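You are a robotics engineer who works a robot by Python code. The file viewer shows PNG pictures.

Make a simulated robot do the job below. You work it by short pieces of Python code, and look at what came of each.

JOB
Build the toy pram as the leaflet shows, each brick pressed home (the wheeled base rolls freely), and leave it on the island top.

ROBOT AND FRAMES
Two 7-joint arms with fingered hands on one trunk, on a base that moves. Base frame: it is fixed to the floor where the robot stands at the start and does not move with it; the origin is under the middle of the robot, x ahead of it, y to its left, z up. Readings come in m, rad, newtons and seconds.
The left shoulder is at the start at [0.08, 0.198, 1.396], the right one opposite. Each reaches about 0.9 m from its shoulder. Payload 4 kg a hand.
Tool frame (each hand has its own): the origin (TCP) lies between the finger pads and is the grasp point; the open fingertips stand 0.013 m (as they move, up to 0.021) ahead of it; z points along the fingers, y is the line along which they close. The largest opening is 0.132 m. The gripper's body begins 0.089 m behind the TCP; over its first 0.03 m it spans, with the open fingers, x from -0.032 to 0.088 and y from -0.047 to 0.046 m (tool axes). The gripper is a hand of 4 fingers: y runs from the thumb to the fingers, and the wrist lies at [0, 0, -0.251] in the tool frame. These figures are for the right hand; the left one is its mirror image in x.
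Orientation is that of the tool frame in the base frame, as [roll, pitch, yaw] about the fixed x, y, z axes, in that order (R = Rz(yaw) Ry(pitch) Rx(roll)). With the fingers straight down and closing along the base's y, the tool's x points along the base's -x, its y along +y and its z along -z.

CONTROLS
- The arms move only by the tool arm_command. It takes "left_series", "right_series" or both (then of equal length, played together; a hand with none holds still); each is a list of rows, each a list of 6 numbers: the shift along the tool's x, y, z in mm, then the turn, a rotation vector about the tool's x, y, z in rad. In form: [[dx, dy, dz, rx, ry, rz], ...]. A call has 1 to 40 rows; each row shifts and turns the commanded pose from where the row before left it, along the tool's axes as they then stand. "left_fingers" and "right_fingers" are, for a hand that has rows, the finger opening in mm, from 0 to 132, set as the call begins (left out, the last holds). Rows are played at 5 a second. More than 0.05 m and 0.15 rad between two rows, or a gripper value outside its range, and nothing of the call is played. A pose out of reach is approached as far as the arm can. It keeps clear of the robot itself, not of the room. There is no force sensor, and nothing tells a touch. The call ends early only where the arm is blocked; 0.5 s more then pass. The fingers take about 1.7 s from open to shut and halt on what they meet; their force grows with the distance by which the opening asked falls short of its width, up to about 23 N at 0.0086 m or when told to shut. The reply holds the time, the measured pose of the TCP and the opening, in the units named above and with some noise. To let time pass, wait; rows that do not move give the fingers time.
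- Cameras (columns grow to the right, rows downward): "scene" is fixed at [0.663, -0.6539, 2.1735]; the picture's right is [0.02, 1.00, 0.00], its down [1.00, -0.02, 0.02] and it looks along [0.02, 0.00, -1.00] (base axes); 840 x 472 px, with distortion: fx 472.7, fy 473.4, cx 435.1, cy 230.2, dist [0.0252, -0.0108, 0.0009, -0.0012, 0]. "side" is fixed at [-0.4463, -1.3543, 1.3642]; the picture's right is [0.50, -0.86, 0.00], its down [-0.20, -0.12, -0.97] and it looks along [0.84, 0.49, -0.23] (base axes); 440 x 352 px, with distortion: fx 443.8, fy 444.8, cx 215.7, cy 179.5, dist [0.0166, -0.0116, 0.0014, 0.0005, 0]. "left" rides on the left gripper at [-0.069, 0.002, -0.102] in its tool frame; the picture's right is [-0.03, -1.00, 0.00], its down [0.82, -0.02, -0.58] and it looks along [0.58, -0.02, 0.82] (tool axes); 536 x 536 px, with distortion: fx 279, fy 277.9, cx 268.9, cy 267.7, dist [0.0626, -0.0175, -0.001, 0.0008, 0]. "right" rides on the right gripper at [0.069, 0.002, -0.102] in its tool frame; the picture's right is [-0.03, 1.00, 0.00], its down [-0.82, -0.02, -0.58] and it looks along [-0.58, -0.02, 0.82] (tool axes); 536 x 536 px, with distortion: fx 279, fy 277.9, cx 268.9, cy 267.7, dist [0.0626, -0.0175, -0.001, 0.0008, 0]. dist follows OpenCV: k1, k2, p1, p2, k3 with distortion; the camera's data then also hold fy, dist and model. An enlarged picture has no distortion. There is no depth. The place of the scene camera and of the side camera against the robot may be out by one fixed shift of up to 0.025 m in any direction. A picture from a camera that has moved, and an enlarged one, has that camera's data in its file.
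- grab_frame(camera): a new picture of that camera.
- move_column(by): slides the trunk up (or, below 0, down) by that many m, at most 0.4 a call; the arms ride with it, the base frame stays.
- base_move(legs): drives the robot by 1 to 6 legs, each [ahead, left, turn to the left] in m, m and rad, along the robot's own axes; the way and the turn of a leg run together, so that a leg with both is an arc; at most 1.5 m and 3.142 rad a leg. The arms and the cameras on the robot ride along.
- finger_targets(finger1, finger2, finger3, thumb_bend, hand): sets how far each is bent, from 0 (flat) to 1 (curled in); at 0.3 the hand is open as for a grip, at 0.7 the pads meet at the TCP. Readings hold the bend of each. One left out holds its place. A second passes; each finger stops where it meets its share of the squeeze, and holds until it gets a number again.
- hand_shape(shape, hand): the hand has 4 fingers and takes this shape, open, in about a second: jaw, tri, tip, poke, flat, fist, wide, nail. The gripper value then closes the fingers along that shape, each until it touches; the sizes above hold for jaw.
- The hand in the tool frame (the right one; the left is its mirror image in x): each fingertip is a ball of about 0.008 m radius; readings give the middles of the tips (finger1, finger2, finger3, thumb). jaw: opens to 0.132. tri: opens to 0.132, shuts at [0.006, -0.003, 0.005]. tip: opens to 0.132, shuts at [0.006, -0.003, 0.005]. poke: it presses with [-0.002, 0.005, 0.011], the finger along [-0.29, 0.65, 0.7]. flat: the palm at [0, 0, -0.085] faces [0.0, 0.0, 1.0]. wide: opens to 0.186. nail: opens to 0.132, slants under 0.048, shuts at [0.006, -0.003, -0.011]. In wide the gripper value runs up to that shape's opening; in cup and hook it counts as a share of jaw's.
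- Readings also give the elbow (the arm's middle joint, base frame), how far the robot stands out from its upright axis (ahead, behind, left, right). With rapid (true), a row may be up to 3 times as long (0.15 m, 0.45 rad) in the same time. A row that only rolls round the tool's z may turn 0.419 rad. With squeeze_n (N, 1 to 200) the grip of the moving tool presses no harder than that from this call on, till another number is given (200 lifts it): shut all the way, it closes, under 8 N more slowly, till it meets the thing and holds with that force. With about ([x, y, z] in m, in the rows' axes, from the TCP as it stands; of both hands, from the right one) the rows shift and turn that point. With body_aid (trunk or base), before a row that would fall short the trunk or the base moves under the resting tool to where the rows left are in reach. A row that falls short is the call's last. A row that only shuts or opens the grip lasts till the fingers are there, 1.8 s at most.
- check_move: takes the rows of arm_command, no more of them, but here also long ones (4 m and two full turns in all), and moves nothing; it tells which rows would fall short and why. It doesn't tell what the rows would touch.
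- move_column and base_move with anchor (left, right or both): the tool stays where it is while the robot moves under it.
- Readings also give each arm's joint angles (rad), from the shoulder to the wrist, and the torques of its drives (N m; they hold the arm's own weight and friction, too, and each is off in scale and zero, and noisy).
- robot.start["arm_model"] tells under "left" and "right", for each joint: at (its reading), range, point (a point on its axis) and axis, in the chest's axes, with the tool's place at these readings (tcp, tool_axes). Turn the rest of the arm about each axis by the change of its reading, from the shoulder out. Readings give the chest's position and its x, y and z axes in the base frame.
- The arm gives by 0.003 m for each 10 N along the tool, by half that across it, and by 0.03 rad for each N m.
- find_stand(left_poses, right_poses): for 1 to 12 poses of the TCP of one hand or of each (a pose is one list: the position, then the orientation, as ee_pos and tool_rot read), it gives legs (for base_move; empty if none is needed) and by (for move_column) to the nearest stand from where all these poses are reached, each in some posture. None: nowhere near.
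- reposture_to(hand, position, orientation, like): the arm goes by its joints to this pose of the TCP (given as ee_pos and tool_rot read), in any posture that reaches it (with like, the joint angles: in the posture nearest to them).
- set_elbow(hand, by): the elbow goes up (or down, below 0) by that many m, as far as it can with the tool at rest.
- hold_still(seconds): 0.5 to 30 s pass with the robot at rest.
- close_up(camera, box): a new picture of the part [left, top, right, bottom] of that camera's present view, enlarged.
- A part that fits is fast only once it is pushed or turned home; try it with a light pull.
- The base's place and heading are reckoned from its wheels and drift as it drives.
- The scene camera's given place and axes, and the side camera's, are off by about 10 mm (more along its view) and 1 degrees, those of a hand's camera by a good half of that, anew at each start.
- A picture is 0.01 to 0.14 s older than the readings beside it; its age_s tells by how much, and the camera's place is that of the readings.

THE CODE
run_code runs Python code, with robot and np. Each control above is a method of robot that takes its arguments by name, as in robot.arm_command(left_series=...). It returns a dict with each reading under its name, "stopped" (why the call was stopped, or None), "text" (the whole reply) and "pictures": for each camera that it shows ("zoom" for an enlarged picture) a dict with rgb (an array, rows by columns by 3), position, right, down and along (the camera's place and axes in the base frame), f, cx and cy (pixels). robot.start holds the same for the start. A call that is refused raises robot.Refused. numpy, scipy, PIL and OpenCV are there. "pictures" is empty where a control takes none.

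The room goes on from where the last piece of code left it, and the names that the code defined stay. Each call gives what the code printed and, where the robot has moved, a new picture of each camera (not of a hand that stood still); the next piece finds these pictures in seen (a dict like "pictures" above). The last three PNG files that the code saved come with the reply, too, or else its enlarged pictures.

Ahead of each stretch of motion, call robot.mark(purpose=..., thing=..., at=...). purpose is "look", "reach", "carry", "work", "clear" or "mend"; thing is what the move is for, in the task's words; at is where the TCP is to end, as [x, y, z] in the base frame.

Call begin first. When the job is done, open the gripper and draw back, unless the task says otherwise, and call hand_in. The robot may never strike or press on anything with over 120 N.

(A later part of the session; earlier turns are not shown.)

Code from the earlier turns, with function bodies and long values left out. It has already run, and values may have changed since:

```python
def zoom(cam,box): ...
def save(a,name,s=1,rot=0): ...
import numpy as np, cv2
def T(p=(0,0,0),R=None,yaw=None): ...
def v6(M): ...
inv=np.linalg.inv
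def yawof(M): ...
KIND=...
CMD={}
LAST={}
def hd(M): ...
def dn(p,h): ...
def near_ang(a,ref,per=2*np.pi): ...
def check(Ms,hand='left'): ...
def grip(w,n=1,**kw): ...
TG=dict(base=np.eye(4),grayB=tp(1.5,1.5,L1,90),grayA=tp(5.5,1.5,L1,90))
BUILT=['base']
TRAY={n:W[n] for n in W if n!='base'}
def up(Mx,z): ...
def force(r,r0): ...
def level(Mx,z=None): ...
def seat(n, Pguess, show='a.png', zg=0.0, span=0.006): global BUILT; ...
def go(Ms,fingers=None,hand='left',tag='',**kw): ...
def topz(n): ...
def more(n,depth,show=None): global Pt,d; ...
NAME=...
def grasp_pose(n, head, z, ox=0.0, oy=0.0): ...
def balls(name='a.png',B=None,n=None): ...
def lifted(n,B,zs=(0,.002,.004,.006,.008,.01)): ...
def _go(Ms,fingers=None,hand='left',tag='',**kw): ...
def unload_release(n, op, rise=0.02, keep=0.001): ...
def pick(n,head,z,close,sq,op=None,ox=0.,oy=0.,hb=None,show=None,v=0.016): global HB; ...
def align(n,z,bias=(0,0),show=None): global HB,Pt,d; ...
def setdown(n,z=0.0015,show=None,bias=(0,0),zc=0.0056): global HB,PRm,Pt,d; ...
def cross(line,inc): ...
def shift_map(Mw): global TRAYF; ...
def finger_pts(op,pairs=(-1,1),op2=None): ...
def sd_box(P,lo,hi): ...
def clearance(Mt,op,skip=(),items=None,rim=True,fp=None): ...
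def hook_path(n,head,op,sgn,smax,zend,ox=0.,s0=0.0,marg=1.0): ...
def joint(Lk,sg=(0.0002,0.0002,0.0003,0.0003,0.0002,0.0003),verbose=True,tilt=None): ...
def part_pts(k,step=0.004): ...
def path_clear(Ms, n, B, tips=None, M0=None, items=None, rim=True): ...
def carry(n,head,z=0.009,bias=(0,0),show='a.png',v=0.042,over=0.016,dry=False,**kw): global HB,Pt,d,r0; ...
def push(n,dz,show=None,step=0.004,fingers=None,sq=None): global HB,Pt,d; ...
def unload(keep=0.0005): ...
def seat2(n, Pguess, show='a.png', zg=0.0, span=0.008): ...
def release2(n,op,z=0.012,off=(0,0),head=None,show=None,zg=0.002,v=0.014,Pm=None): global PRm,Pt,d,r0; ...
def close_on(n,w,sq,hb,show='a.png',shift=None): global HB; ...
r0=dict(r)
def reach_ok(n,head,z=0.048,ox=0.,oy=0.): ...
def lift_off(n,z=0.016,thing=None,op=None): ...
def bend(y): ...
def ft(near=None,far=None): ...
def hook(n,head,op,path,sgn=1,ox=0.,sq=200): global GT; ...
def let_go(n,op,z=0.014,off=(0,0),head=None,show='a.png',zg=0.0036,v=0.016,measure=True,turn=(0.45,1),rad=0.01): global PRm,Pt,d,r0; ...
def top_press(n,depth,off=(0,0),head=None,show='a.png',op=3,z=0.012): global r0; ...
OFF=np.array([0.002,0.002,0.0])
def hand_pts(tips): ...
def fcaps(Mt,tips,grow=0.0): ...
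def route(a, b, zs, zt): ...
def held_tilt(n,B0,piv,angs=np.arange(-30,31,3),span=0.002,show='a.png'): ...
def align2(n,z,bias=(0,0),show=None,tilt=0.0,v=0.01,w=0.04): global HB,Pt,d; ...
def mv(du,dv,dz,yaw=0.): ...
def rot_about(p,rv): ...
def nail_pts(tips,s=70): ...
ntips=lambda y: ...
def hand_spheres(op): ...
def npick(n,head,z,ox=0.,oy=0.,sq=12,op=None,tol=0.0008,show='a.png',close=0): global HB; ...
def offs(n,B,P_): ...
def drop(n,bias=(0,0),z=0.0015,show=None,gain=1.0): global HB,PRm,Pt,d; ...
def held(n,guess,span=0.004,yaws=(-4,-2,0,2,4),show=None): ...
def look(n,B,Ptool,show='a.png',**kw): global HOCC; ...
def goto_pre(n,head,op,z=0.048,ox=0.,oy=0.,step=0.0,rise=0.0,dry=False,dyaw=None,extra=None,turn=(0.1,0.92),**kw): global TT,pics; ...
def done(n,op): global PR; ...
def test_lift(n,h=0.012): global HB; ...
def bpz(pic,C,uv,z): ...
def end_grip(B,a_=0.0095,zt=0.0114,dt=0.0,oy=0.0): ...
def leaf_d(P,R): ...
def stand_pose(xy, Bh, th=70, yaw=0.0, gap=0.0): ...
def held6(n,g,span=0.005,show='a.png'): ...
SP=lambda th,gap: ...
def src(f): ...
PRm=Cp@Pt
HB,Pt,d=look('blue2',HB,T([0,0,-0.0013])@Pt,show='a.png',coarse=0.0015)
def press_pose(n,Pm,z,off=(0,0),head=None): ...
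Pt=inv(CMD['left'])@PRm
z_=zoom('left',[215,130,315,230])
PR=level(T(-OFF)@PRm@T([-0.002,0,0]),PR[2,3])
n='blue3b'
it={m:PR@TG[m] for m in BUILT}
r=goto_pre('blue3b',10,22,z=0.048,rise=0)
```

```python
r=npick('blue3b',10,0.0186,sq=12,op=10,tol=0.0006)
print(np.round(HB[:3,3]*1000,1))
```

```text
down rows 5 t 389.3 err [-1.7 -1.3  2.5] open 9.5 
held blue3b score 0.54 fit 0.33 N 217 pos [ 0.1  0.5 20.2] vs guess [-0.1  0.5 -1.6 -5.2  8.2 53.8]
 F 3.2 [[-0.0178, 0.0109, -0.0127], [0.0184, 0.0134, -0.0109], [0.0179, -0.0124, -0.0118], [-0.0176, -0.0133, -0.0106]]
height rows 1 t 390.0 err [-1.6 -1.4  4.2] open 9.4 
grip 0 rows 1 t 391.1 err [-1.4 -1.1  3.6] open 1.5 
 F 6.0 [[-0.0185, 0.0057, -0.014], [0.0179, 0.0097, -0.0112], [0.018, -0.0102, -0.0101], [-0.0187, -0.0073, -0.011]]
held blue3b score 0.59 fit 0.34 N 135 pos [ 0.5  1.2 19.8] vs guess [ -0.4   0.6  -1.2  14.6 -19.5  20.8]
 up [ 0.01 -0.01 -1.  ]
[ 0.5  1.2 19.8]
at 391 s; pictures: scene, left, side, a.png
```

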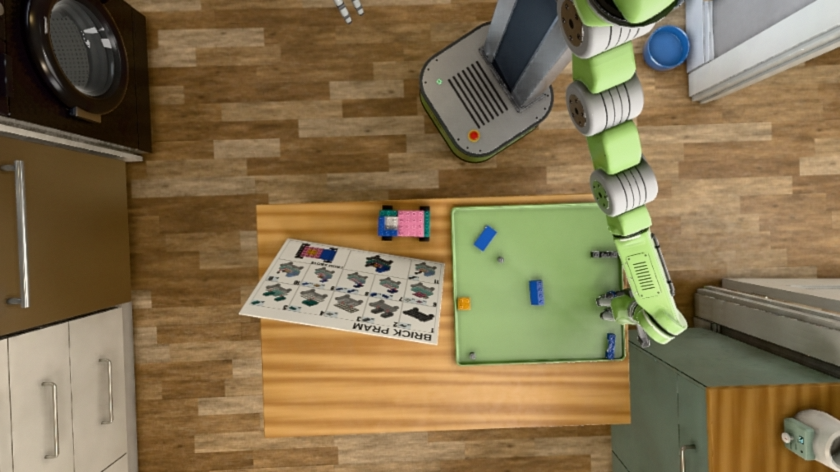

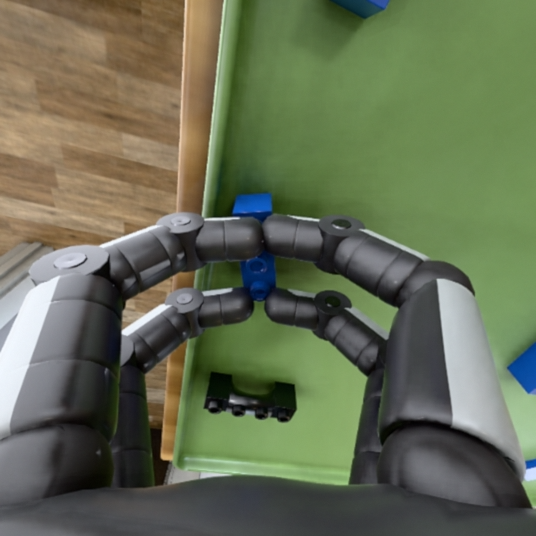

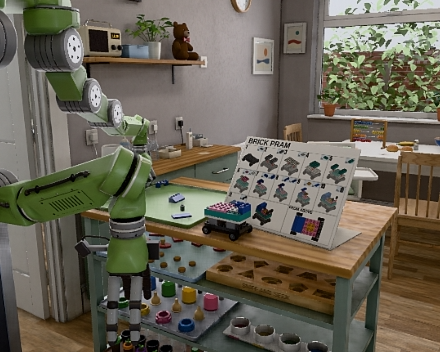

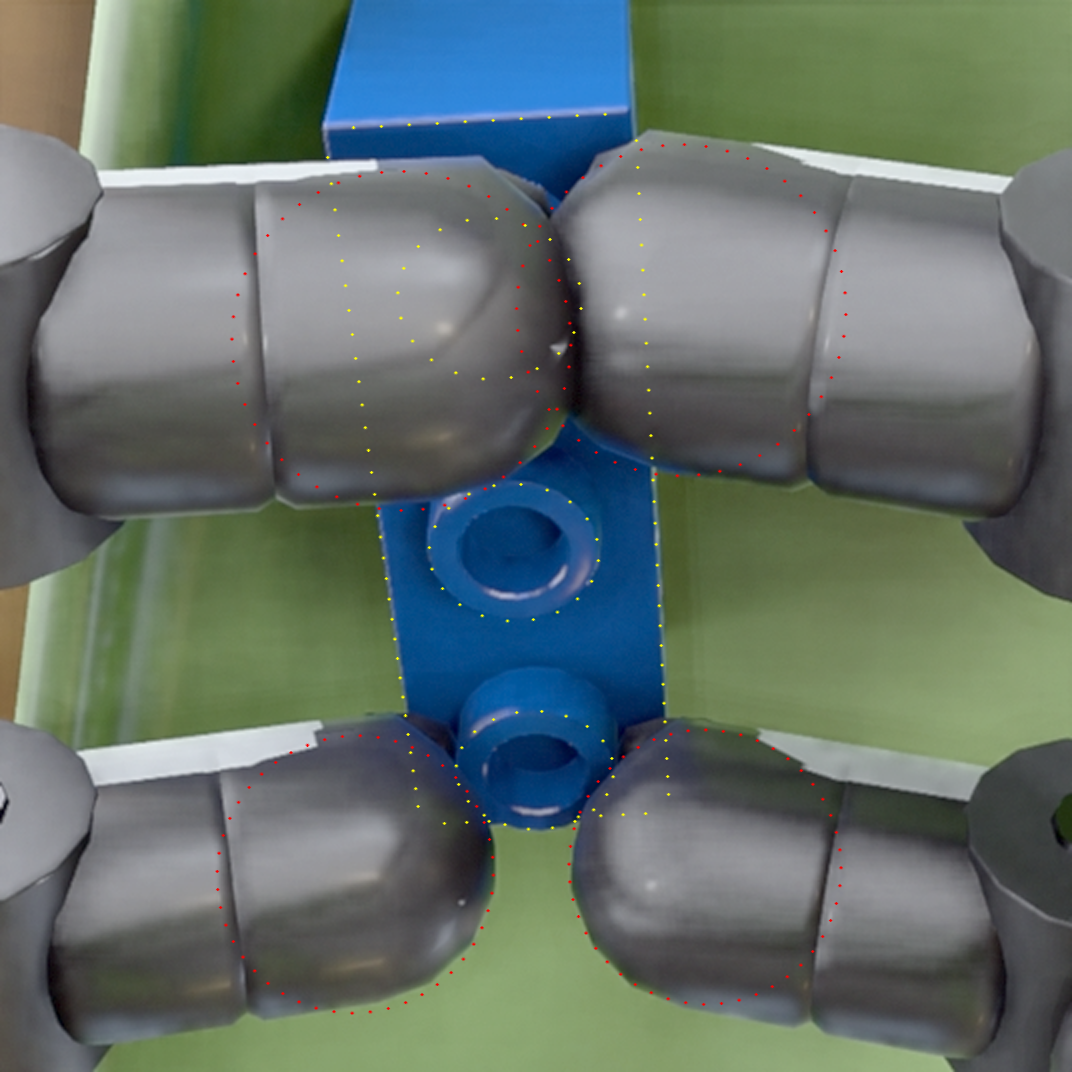

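```python
robot.mark(purpose='mend',thing=NAME['blue3b'],at=[float(v) for v in CMD['left'][:3,3]])
r=go([up(CMD['left'],0.002)],fingers=16,tag='open',squeeze_n=200)
HB,p=held('blue3b',T([0,0,0.001])@HB,span=0.004);print(r['left_fingertips'],np.round(HB[:3,2],3),np.round(HB[:3,0],3));balls('a.png',HB,'blue3b')
```

```text
open rows 1 t 391.8 err [-2.4 -2.3  1.1] open 4.6 
held blue3b score 0.57 fit 0.23 N 157 pos [-0.6  0.4 18.5] vs guess [ 1.1 -0.8  2.3 -5.4 16.3  5.2]
[[-0.0181, 0.0064, -0.0146], [0.0181, 0.0113, -0.0112], [0.0183, -0.0117, -0.0108], [-0.0196, -0.0099, -0.011]] [-0.005 -0.004 -1.   ] [-0.997  0.08   0.005]
at 392 s; pictures: scene, left, side, a.png
```

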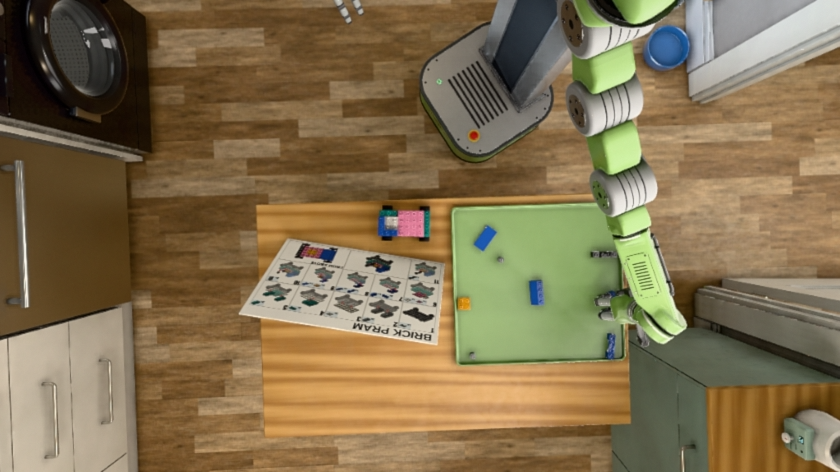

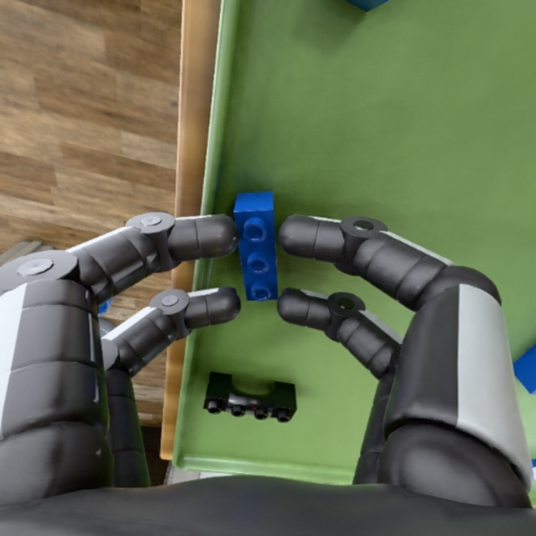

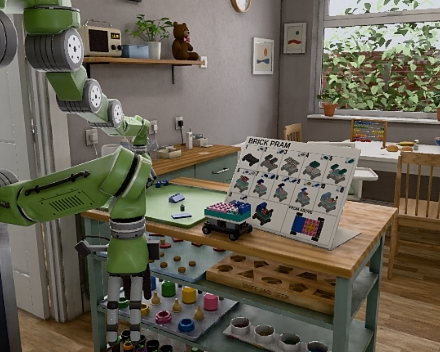

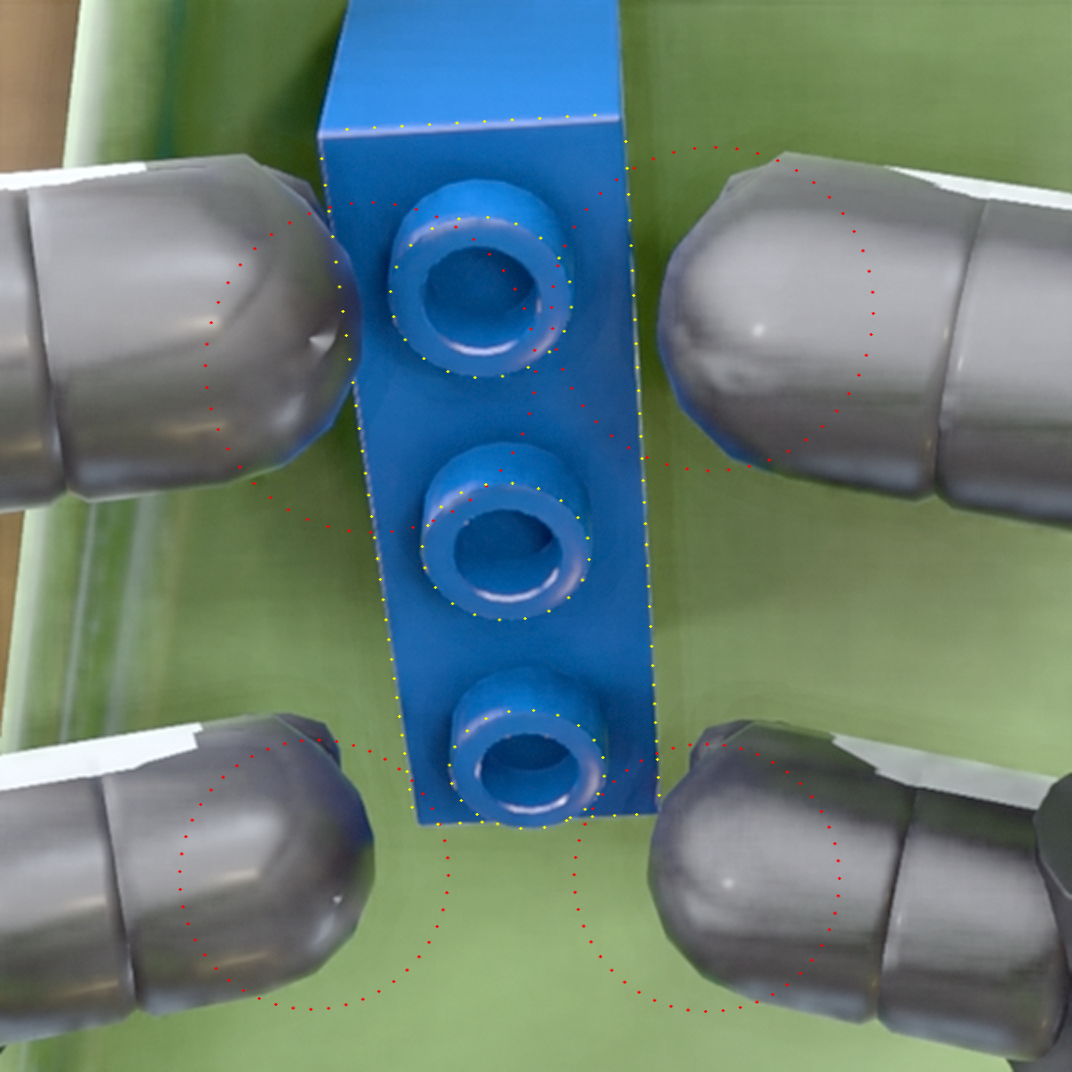

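```python
n='blue3b';Cp=CMD['left'].copy();Bw=Cp@HB;h=near_ang(yawof(Bw),hd(Cp),np.pi/2);e=dn([Bw[0,3],Bw[1,3],Cp[2,3]+0.0006],h)
print(np.round(v6(inv(Cp)@e)*1000,1));rp=dict(LAST)
r=go([e],tag='match');HB,p=held(n,inv(e)@Bw,span=0.002);print(r['left_fingertips'],np.round(HB[:3,0],3))
r=grip(0,squeeze_n=12);print(' F',force(r,rp),r['left_fingertips'])
HB,p=held(n,HB,span=0.002);print(np.round(HB[:3,2],3),np.round(HB[:3,0],3));balls('a.png',HB,n)
```

```text
[ -0.6   0.4  -0.6   3.4  -0.8 -79.9]
match rows 1 t 392.7 err [-3.  -2.9  0.7] open 16.2 
held blue3b score 0.60 fit 0.32 N 238 pos [ 0.3  0.4 19.2] vs guess [-0.3  0.4 -0.1 -8.3 -2.1  5.1]
[[-0.0178, 0.0177, -0.0104], [0.0183, 0.0162, -0.0109], [0.0185, -0.0163, -0.0113], [-0.0187, -0.0157, -0.0111]] [-1.     0.005  0.004]
grip 0 rows 1 t 394.0 err [-2.8 -2.8  0.9] open 4.7 
 F -0.4 [[-0.0179, 0.0087, -0.0113], [0.0179, 0.01, -0.0119], [0.0184, -0.0094, -0.012], [-0.0191, -0.011, -0.0114]]
held blue3b score 0.56 fit 0.27 N 138 pos [ 0.7 -0.9 19.3] vs guess [ -0.4  -1.3  -0.1   2.1   0.5 -33. ]
[-0.004 -0.001 -1.   ] [-1.    -0.028  0.004]
at 394 s; pictures: scene, left, side, a.png
```

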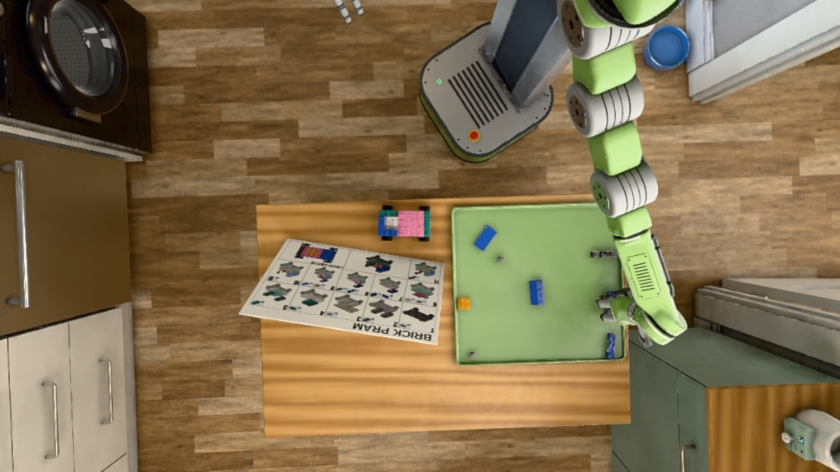

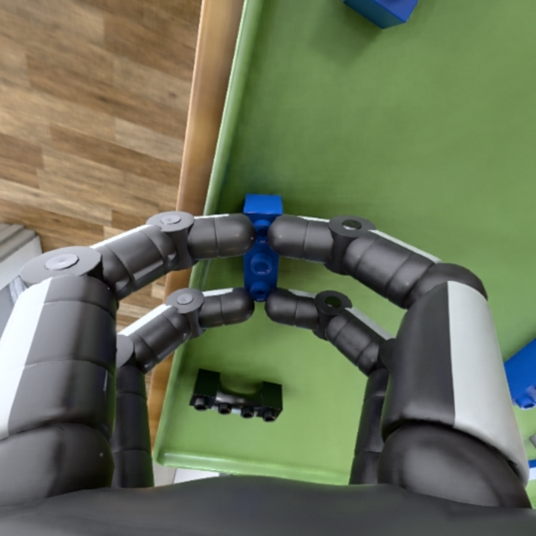

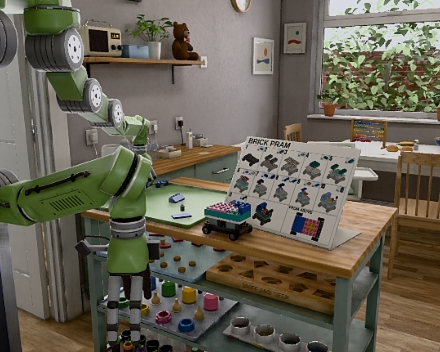

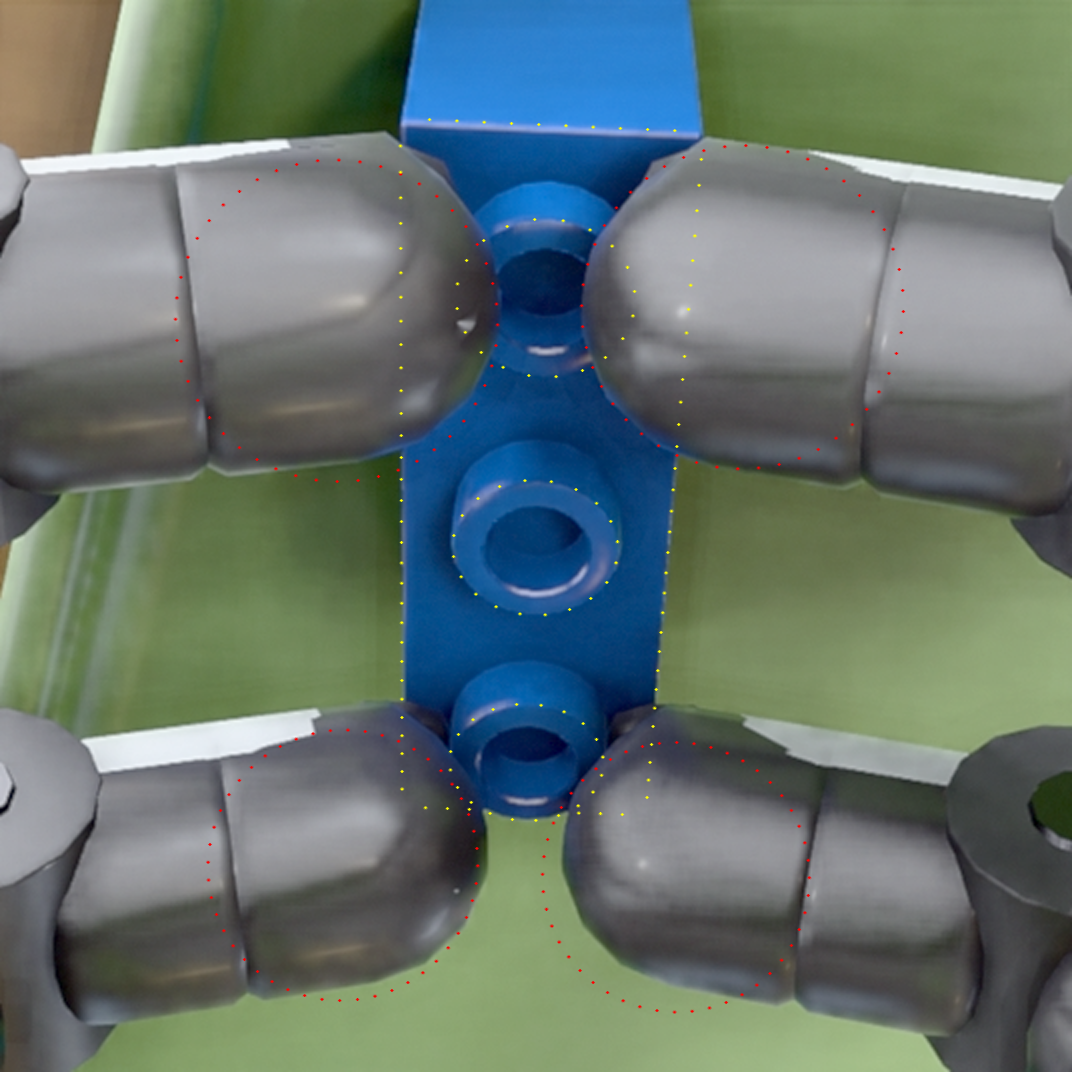

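```python
test_lift('blue3b');print(np.round(HB[:3,3]*1000,1))
import time;time.sleep(1.5)
B,p=held('blue3b',HB,span=0.002);print(np.round(B[:3,2],3))
Ms=carry('blue3b',87,z=0.011,bias=(-0.003,0.003),dry=True)
```

```text
lift rows 3 t 395.0 err [-3.6 -2.9  0.4] open 4.6 
[[-0.0179, 0.0087, -0.0113], [0.0179, 0.01, -0.0119], [0.0184, -0.0094, -0.012], [-0.0191, -0.011, -0.0114]]
sunk? [(-0.002, 0.56), (0, 0.59), (0.002, 0.57), (0.005, 0.44), (0.008, 0.27), (0.011, 0.23)]
held blue3b score 0.59 fit 0.44 N 137 pos [ 0.7 -0.9 19.3] vs guess [ 0.2  0.2 -0.1 -3.8 -3.6  5.5]
 up [-0.001  0.002 -1.   ]
[ 0.7 -0.9 19.3]
held blue3b score 0.56 fit 0.43 N 147 pos [ 0.7 -1.  19.3] vs guess [-0.  -0.1  0.1 -1.9  3.2  2.8]
[-0.004  0.004 -1.   ]
scene pram: score 0.67 fit 0.29/2598 [ 0.6684 -0.7443  0.9021] 85.18
rows 19 leaflet 0.091 q2 -0.17 heading 86.5
 gaps [(17, {'blue2': 3.2}), (18, {'blue2': 3.2, 'pink': 5.7, 'white22': 5.7})]
at 395 s; pictures: scene, left, side, 1262_zoom.png, 1264_zoom.png, 1265_zoom.png
```

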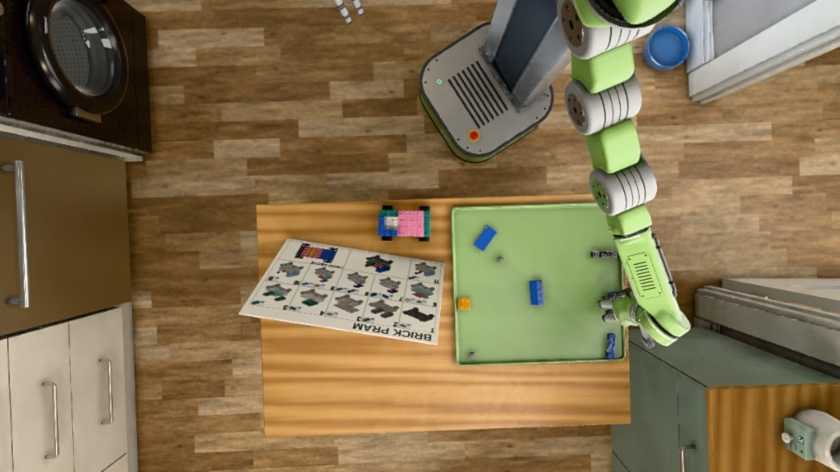

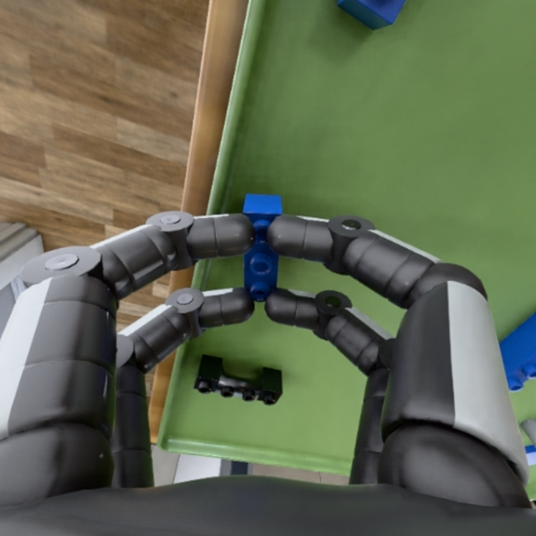

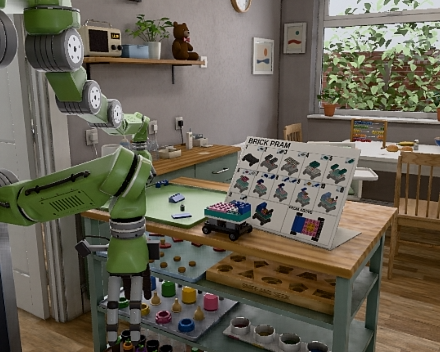

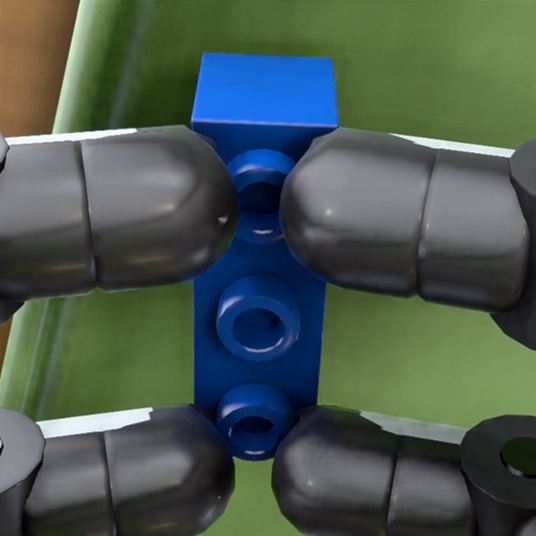

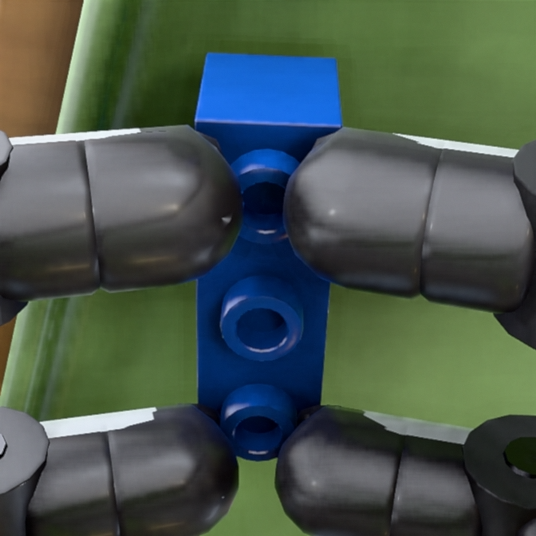

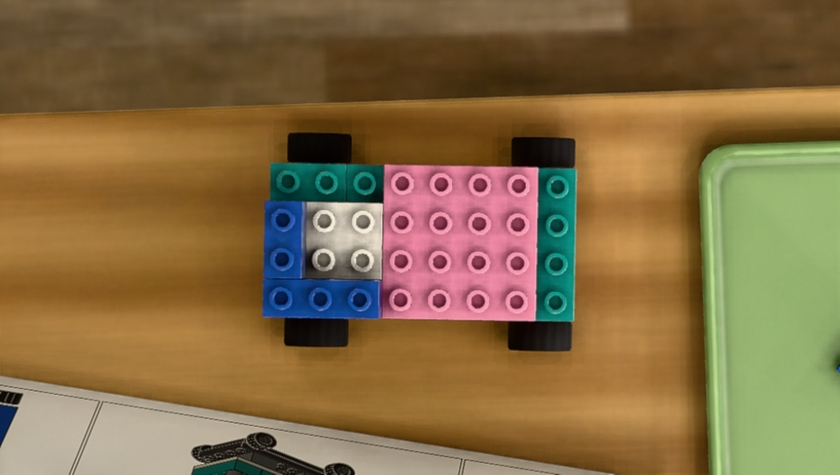

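```python
r=carry('blue3b',87,z=0.012,bias=(-0.003,0.005));print(np.round(d*1000,2),np.round(HB[:3,2],3))
```

```text
scene pram: score 0.65 fit 0.28/2605 [ 0.6685 -0.7443  0.9021] 85.18
rows 19 leaflet 0.092 q2 -0.18 heading 86.5
 gaps [(17, {'blue2': 5.3}), (18, {'blue2': 5.2})]
hover blue3b rows 19 t 399.9 err [-0.  -0.7  4.7] open 2.7 
held blue3b score 0.63 fit 0.25 N 136 pos [ 1.  -0.7 19.8] vs guess [-0.3  0.2 -0.5 11.7 21.9 10. ]
pram 0.67 fit 0.28/1403 sd [0.13 0.17 0.08] | OFF mm [-1.39  3.13 12.71] mrad [ 9.8 25.7 11. ]
   JOINT mm [-1.07  3.12 13.05] mrad [ 8.7 22.9 10.9]
 true-cmd [ 0.2 -0.2  1.1]
[-1.23  3.13 12.88  9.24 24.32 10.98] [-0.021 -0.01  -1.   ]
at 400 s; pictures: scene, left, side, a.png
```

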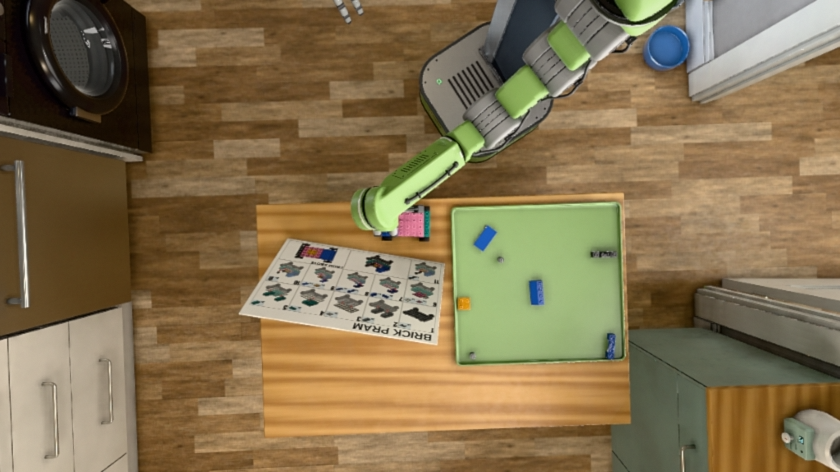

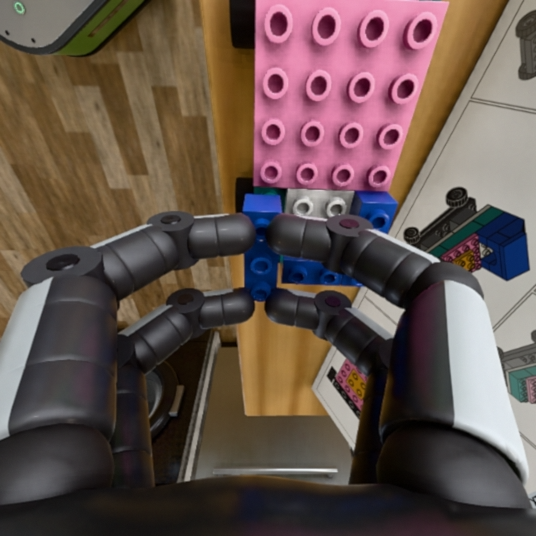

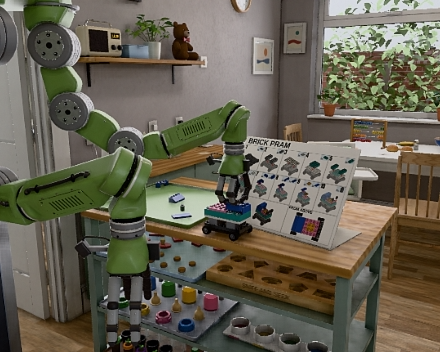

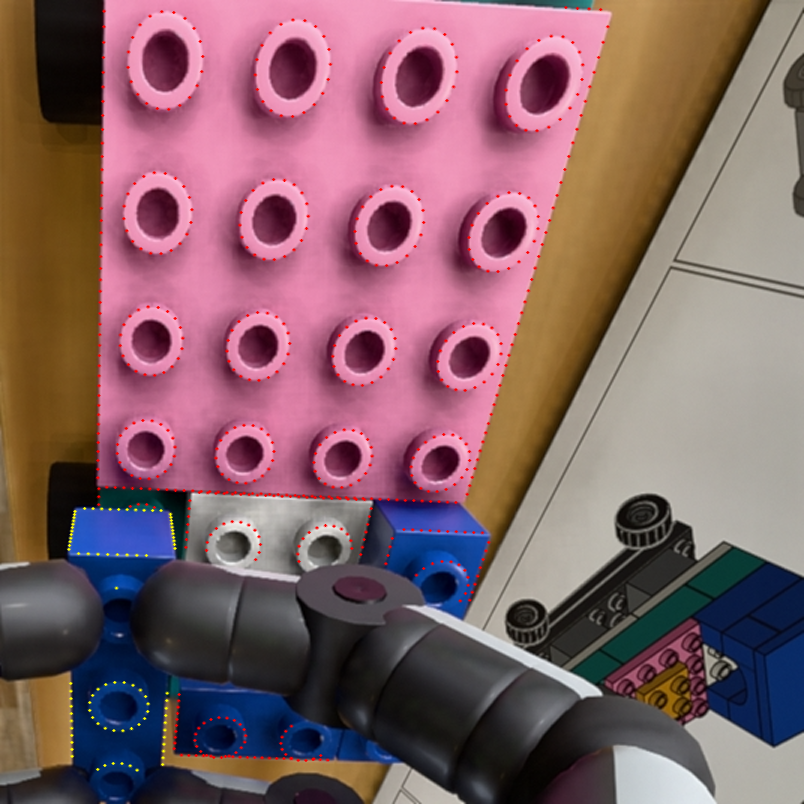

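```python
r=align2('blue3b',0.0058,bias=(-0.0009,0.0008),tilt=0.8,show='a.png');print(np.round(d*1000,2),r['left_fingertips'],force(r,r0))
```

```text
align rows 2 t 400.6 err [ 0.5 -1.3  2.7] open 2.7 
held blue3b score 0.57 fit 0.26 N 141 pos [ 1.  -0.8 19.9] vs guess [-0.2 -0.1 -0.3 -1.3  1.7  2.2]
pram 0.65 fit 0.26/1296 sd [0.15 0.19 0.07] | OFF mm [-1.05  0.7   4.57] mrad [ 4.5  6.2 -0.9]
   JOINT mm [-0.85  0.66  4.86] mrad [2.  6.5 0.2]
[-0.95  0.68  4.71  3.25  6.32 -0.35] [[-0.0184, 0.0096, -0.0093], [0.018, 0.0092, -0.0106], [0.0184, -0.0094, -0.012], [-0.0195, -0.0101, -0.0112]] 0.4
at 401 s; pictures: scene, left, side, a.png
```

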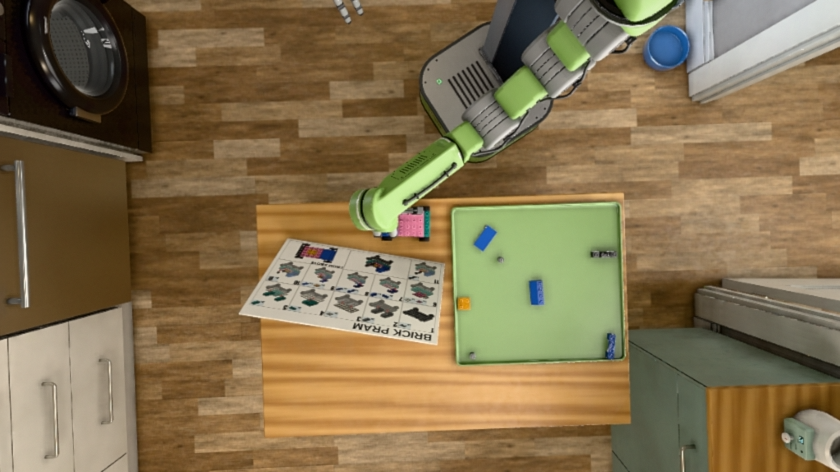

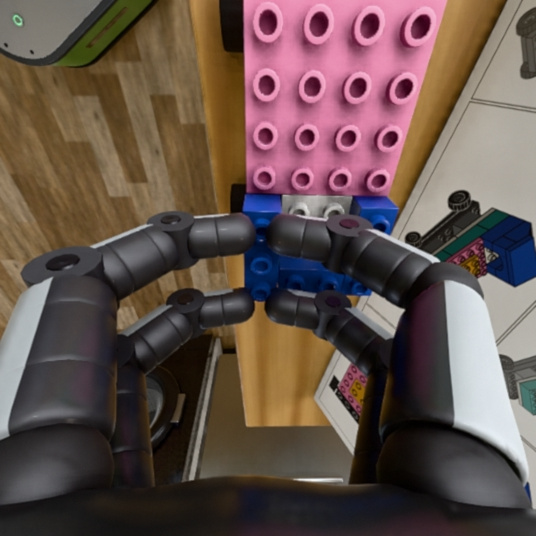

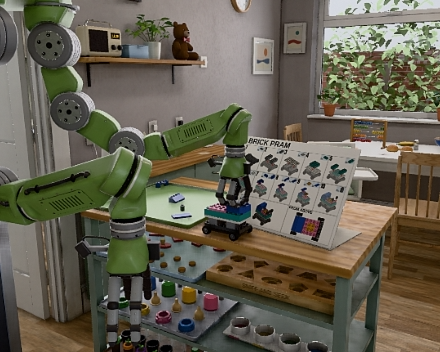

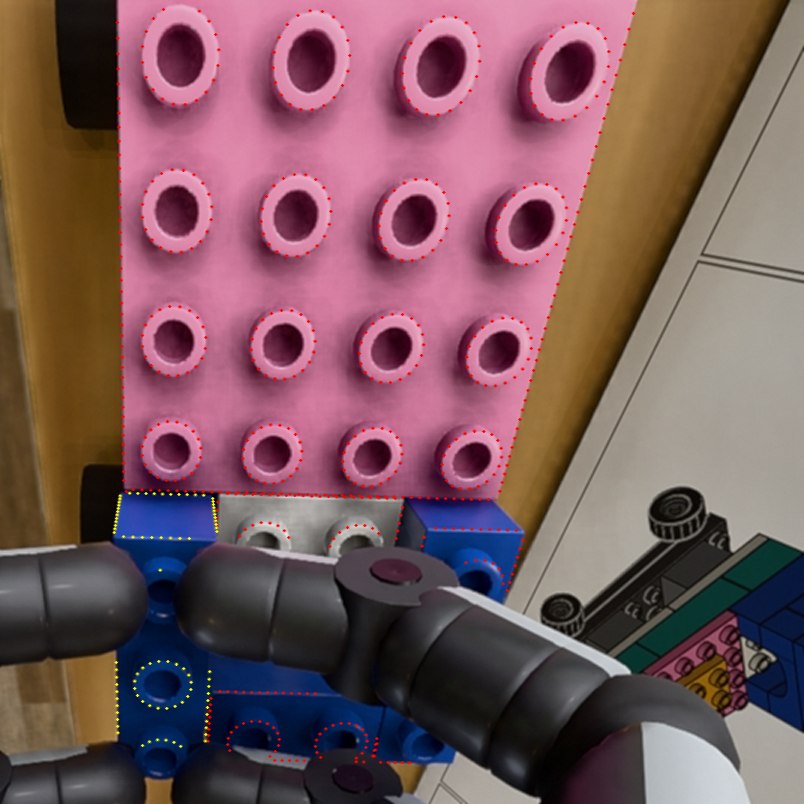

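```python
def drop2(n,z=0.0015,show='a.png',bias=(0,0),zf=0.0052):
    # lengthwise shift first (the pram rolls), then sideways, then down
    global HB,Pt,d,PRm
    Cp=CMD['left'].copy();PRm=Cp@Pt;R_=PRm[:3,:3];su=R_@[bias[0]-d[0],0,0];sv=R_@[0,bias[1]-d[1],0];z0=d[2];c=(Cp@HB)[:3,3];yaw=0 if KIND[n][0]=='round' else -d[5]
    S=[su+[0,0,max(z0-0.0004,zf)-z0],su+sv+[0,0,zf-z0],su+sv+[0,0,0.004-z0],su+sv+[0,0,z-z0]]
    r=go([T(c+s,yaw=yaw)@T(-c)@Cp for s in S],tag='set down')
    HB,Pt,d=look(n,HB,inv(up(CMD['left'],0.0035-z))@PRm,show=show,coarse=0.0015);print(' F',force(r,r0),np.round(d*1000,2),r['left_fingertips'])
    print(' give/roll',np.round(v6(inv(PRm)@CMD['left']@Pt)*1000,1));return r
r=drop2('blue3b',z=0.0018)
```

```text
set down rows 4 t 401.7 err [-0.2 -1.5  3.9] open 3.4 
held blue3b score 0.58 fit 0.35 N 126 pos [ 1.3 -1.2 20.1] vs guess [ -0.4  -0.4  -0.4 -17.7   8.7   2.8]
pram 0.64 fit 0.25/1235 sd [0.15 0.19 0.07] | OFF mm [-0.79 -0.14  2.53] mrad [-16.4  15.1   2.6]
   JOINT mm [-0.4  -0.13  2.92] mrad [-16.    9.9   2.6]
 F 3.0 [ -0.59  -0.14   2.72 -16.18  12.52   2.57] [[-0.0184, 0.0096, -0.0093], [0.018, 0.0092, -0.0106], [0.0184, -0.0094, -0.012], [-0.0195, -0.0101, -0.0112]]
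 give/roll [ 0.4 -0.1 -1.1  2.2 -0.9  0.3]
at 402 s; pictures: scene, side, a.png
```

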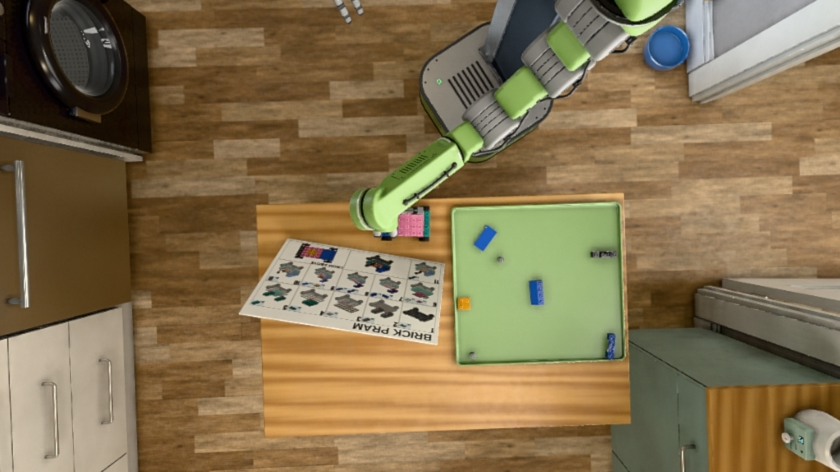

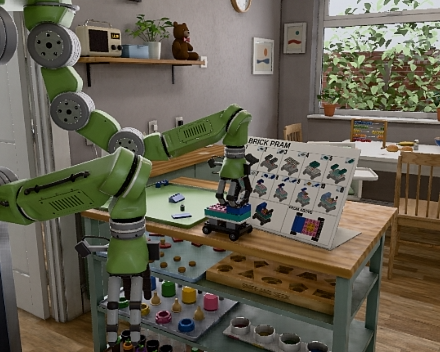

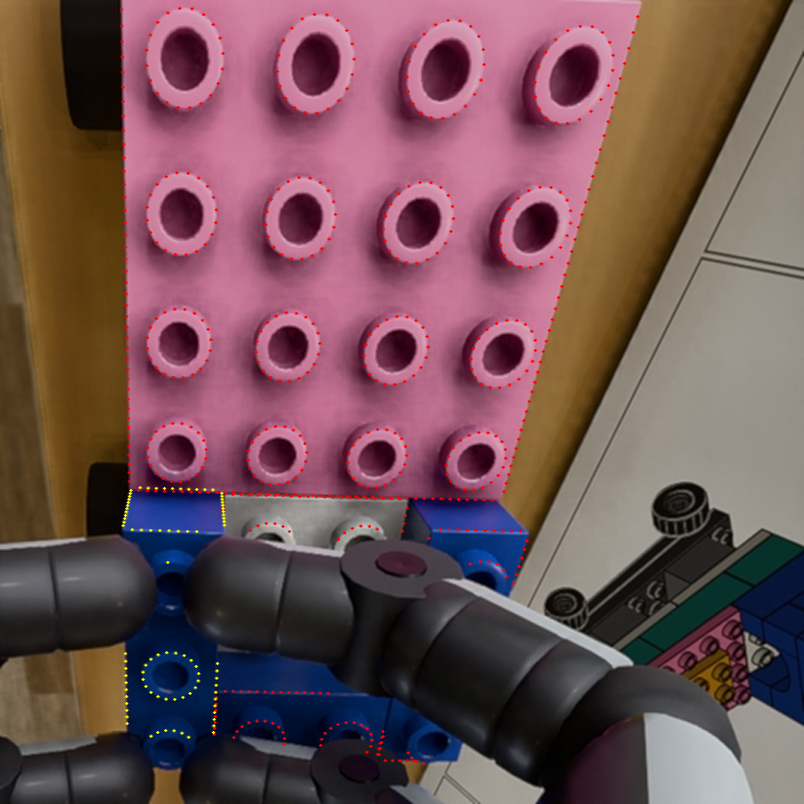

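```python
r=push('blue3b',0.0095,show='a.png',fingers=0,sq=20);print(np.round(d*1000,2))
```

```text
push rows 3 t 402.6 err [-2.7 -4.1 11.8] open 3.6 
 F 15.5 [[-0.0184, 0.0096, -0.0093], [0.0178, 0.0099, -0.0111], [0.0184, -0.0094, -0.012], [-0.0195, -0.0101, -0.0112]]
held blue3b score 0.56 fit 0.36 N 128 pos [ 1.1 -1.6 19.4] vs guess [  0.1  -0.4   0.5 -37.8   0.5  -1.8]
pram 0.65 fit 0.26/1211 sd [0.14 0.18 0.07] | OFF mm [-0.63 -0.09  0.79] mrad [-59.5  21.7  -1.1]
   JOINT mm [ 0.25 -0.17  1.7 ] mrad [-64.3   9.6  -0.3]
 give/roll [  1.   -0.1  -7.9   8.2 -10.3   2.6]
[ -0.19  -0.13   1.25 -61.89  15.65  -0.67]
at 403 s; pictures: scene, side, a.png
```

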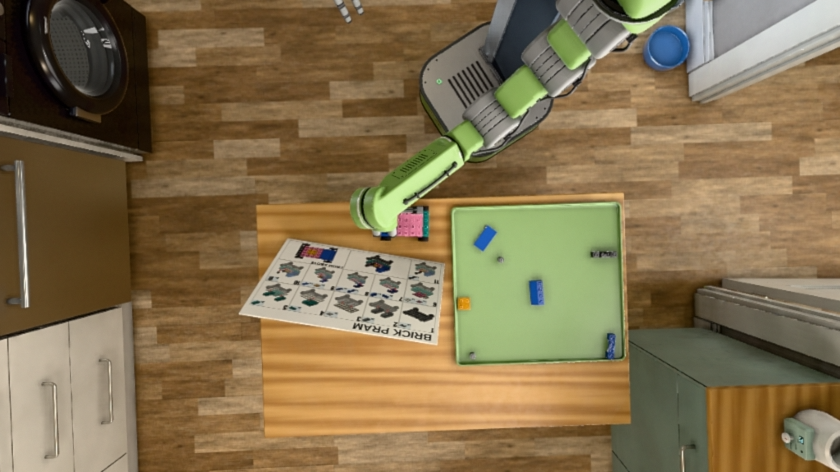

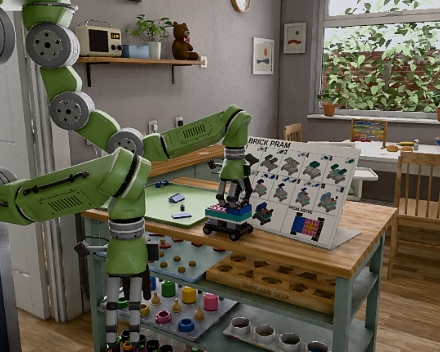

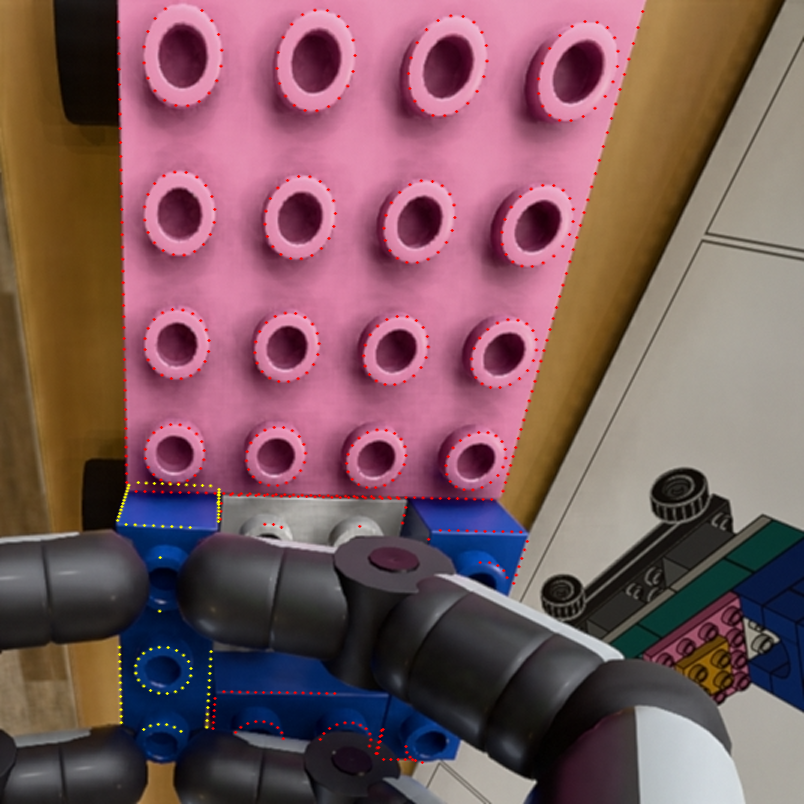

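```python
Cp=CMD['left'].copy()
r=go([up(Cp,0.004),up(Cp,0.0075)],tag='unload');print(force(r,r0))
Pt=inv(CMD['left'])@PRm@T([0.0005,0,0])
r=let_go('blue3b',9,z=0.008,off=(0,-0.001),zg=0.001,v=0.012)
print(np.round(d*1000,2),r['left_fingertips'])
```

```text
unload rows 2 t 403.7 err [-0.7 -4.   3.6] open 3.3 
3.1
open rows 1 t 404.9 err [-1.1 -2.8  3.4] open 7.5 
rise rows 2 t 405.7 err [-0.7 -1.3  3. ] open 9.3 
 coarse 0.56
seat blue3b pram 0.28/1498 part 0.47 0.37/222 off mm [-0.79  0.05  0.69] mrad [-62.2  26.3  -4.6]
 rolled [-1.  -1.2 -0.2 -3.6 -4.   1.6]
[ -0.79   0.05   0.69 -62.22  26.34  -4.63] [[-0.0182, 0.0126, -0.0106], [0.0184, 0.0125, -0.011], [0.0181, -0.013, -0.011], [-0.019, -0.0126, -0.0104]]
at 406 s; pictures: scene, left, side, a.png
```

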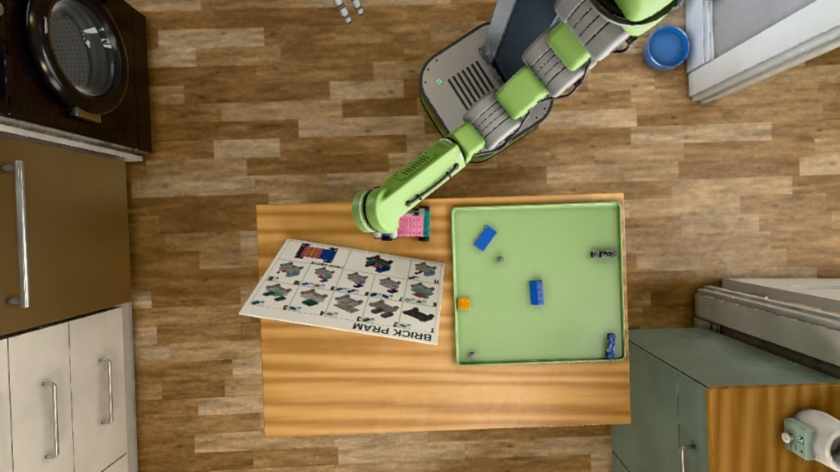

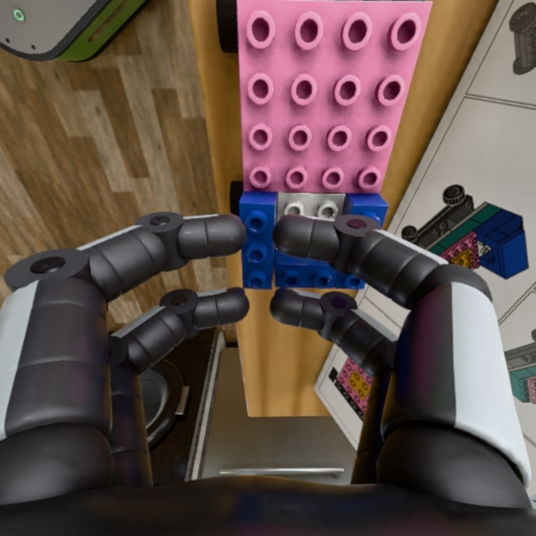

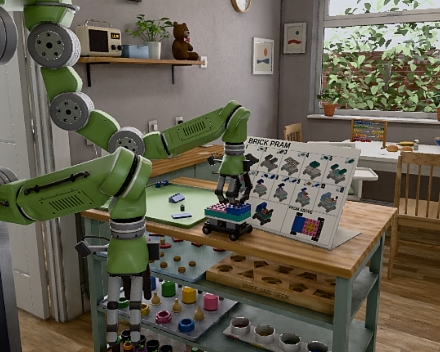

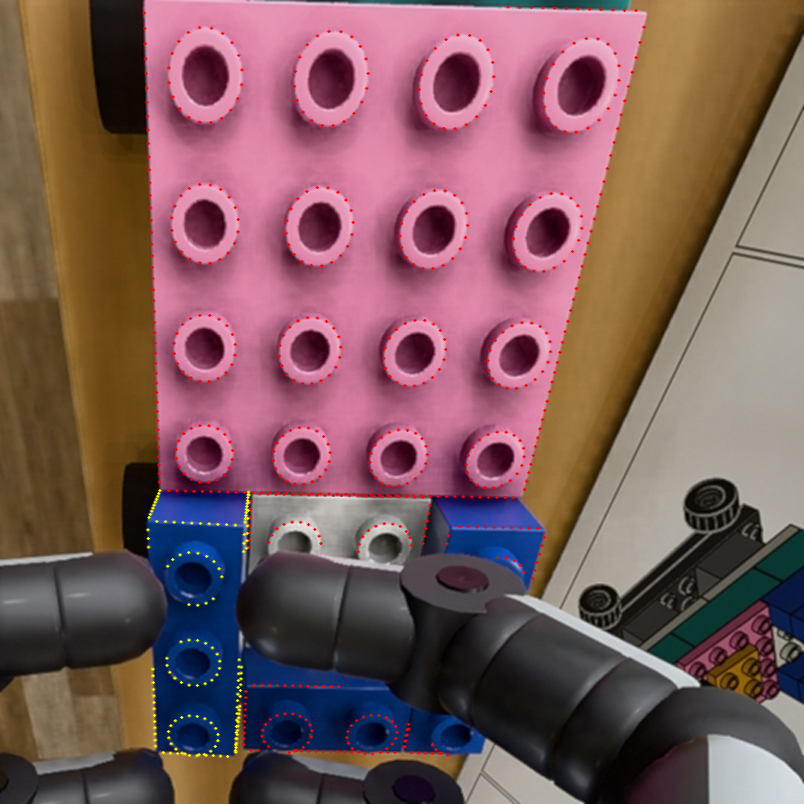

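```python
n='blue3b';Pm_=PRm.copy();hh=np.degrees(hd(CMD['left']))
PP=lambda z,Pm=Pm_,h=hh:press_pose('blue3b',Pm,z,(0,-0.0012+0.2*min(z,0)),h)
robot.mark(purpose='work',thing=NAME[n],at=[float(v) for v in PP(0)[:3,3]])
r=go([PP(0.008),PP(0.007)],fingers=0,tag='close',squeeze_n=200);r0=dict(r)
r=go([PP(z) for z in (0.0055,0.003,0,-0.004,-0.008,-0.012)],tag='press');print(' F',force(r,r0),r['left_fingertips'])
B_,Pt,d=seat(n,inv(up(CMD['left'],0.011))@PRm,show='a.png');print(' give/roll',np.round(v6(inv(PRm)@CMD['left']@Pt)*1000,1))
```

```text
close rows 2 t 406.5 err [-1.4 -0.9  3.1] open 0.0 
press rows 6 t 408.1 err [-2.1 -4.4 12.8] open 0.0 
 F 16.7 [[-0.0177, 0.0049, -0.0119], [0.018, 0.0048, -0.0121], [0.019, -0.0054, -0.0121], [-0.0186, -0.0051, -0.0122]]
seat blue3b pram 0.31/1298 part 0.50 0.24/87 off mm [ 1.15 -0.24 -0.14] mrad [ -8.8 -55.2  -8. ]
 give/roll [ 1.  -0.  -9.5 -0.3 -9.3  1.9]
at 408 s; pictures: scene, left, side, a.png
```

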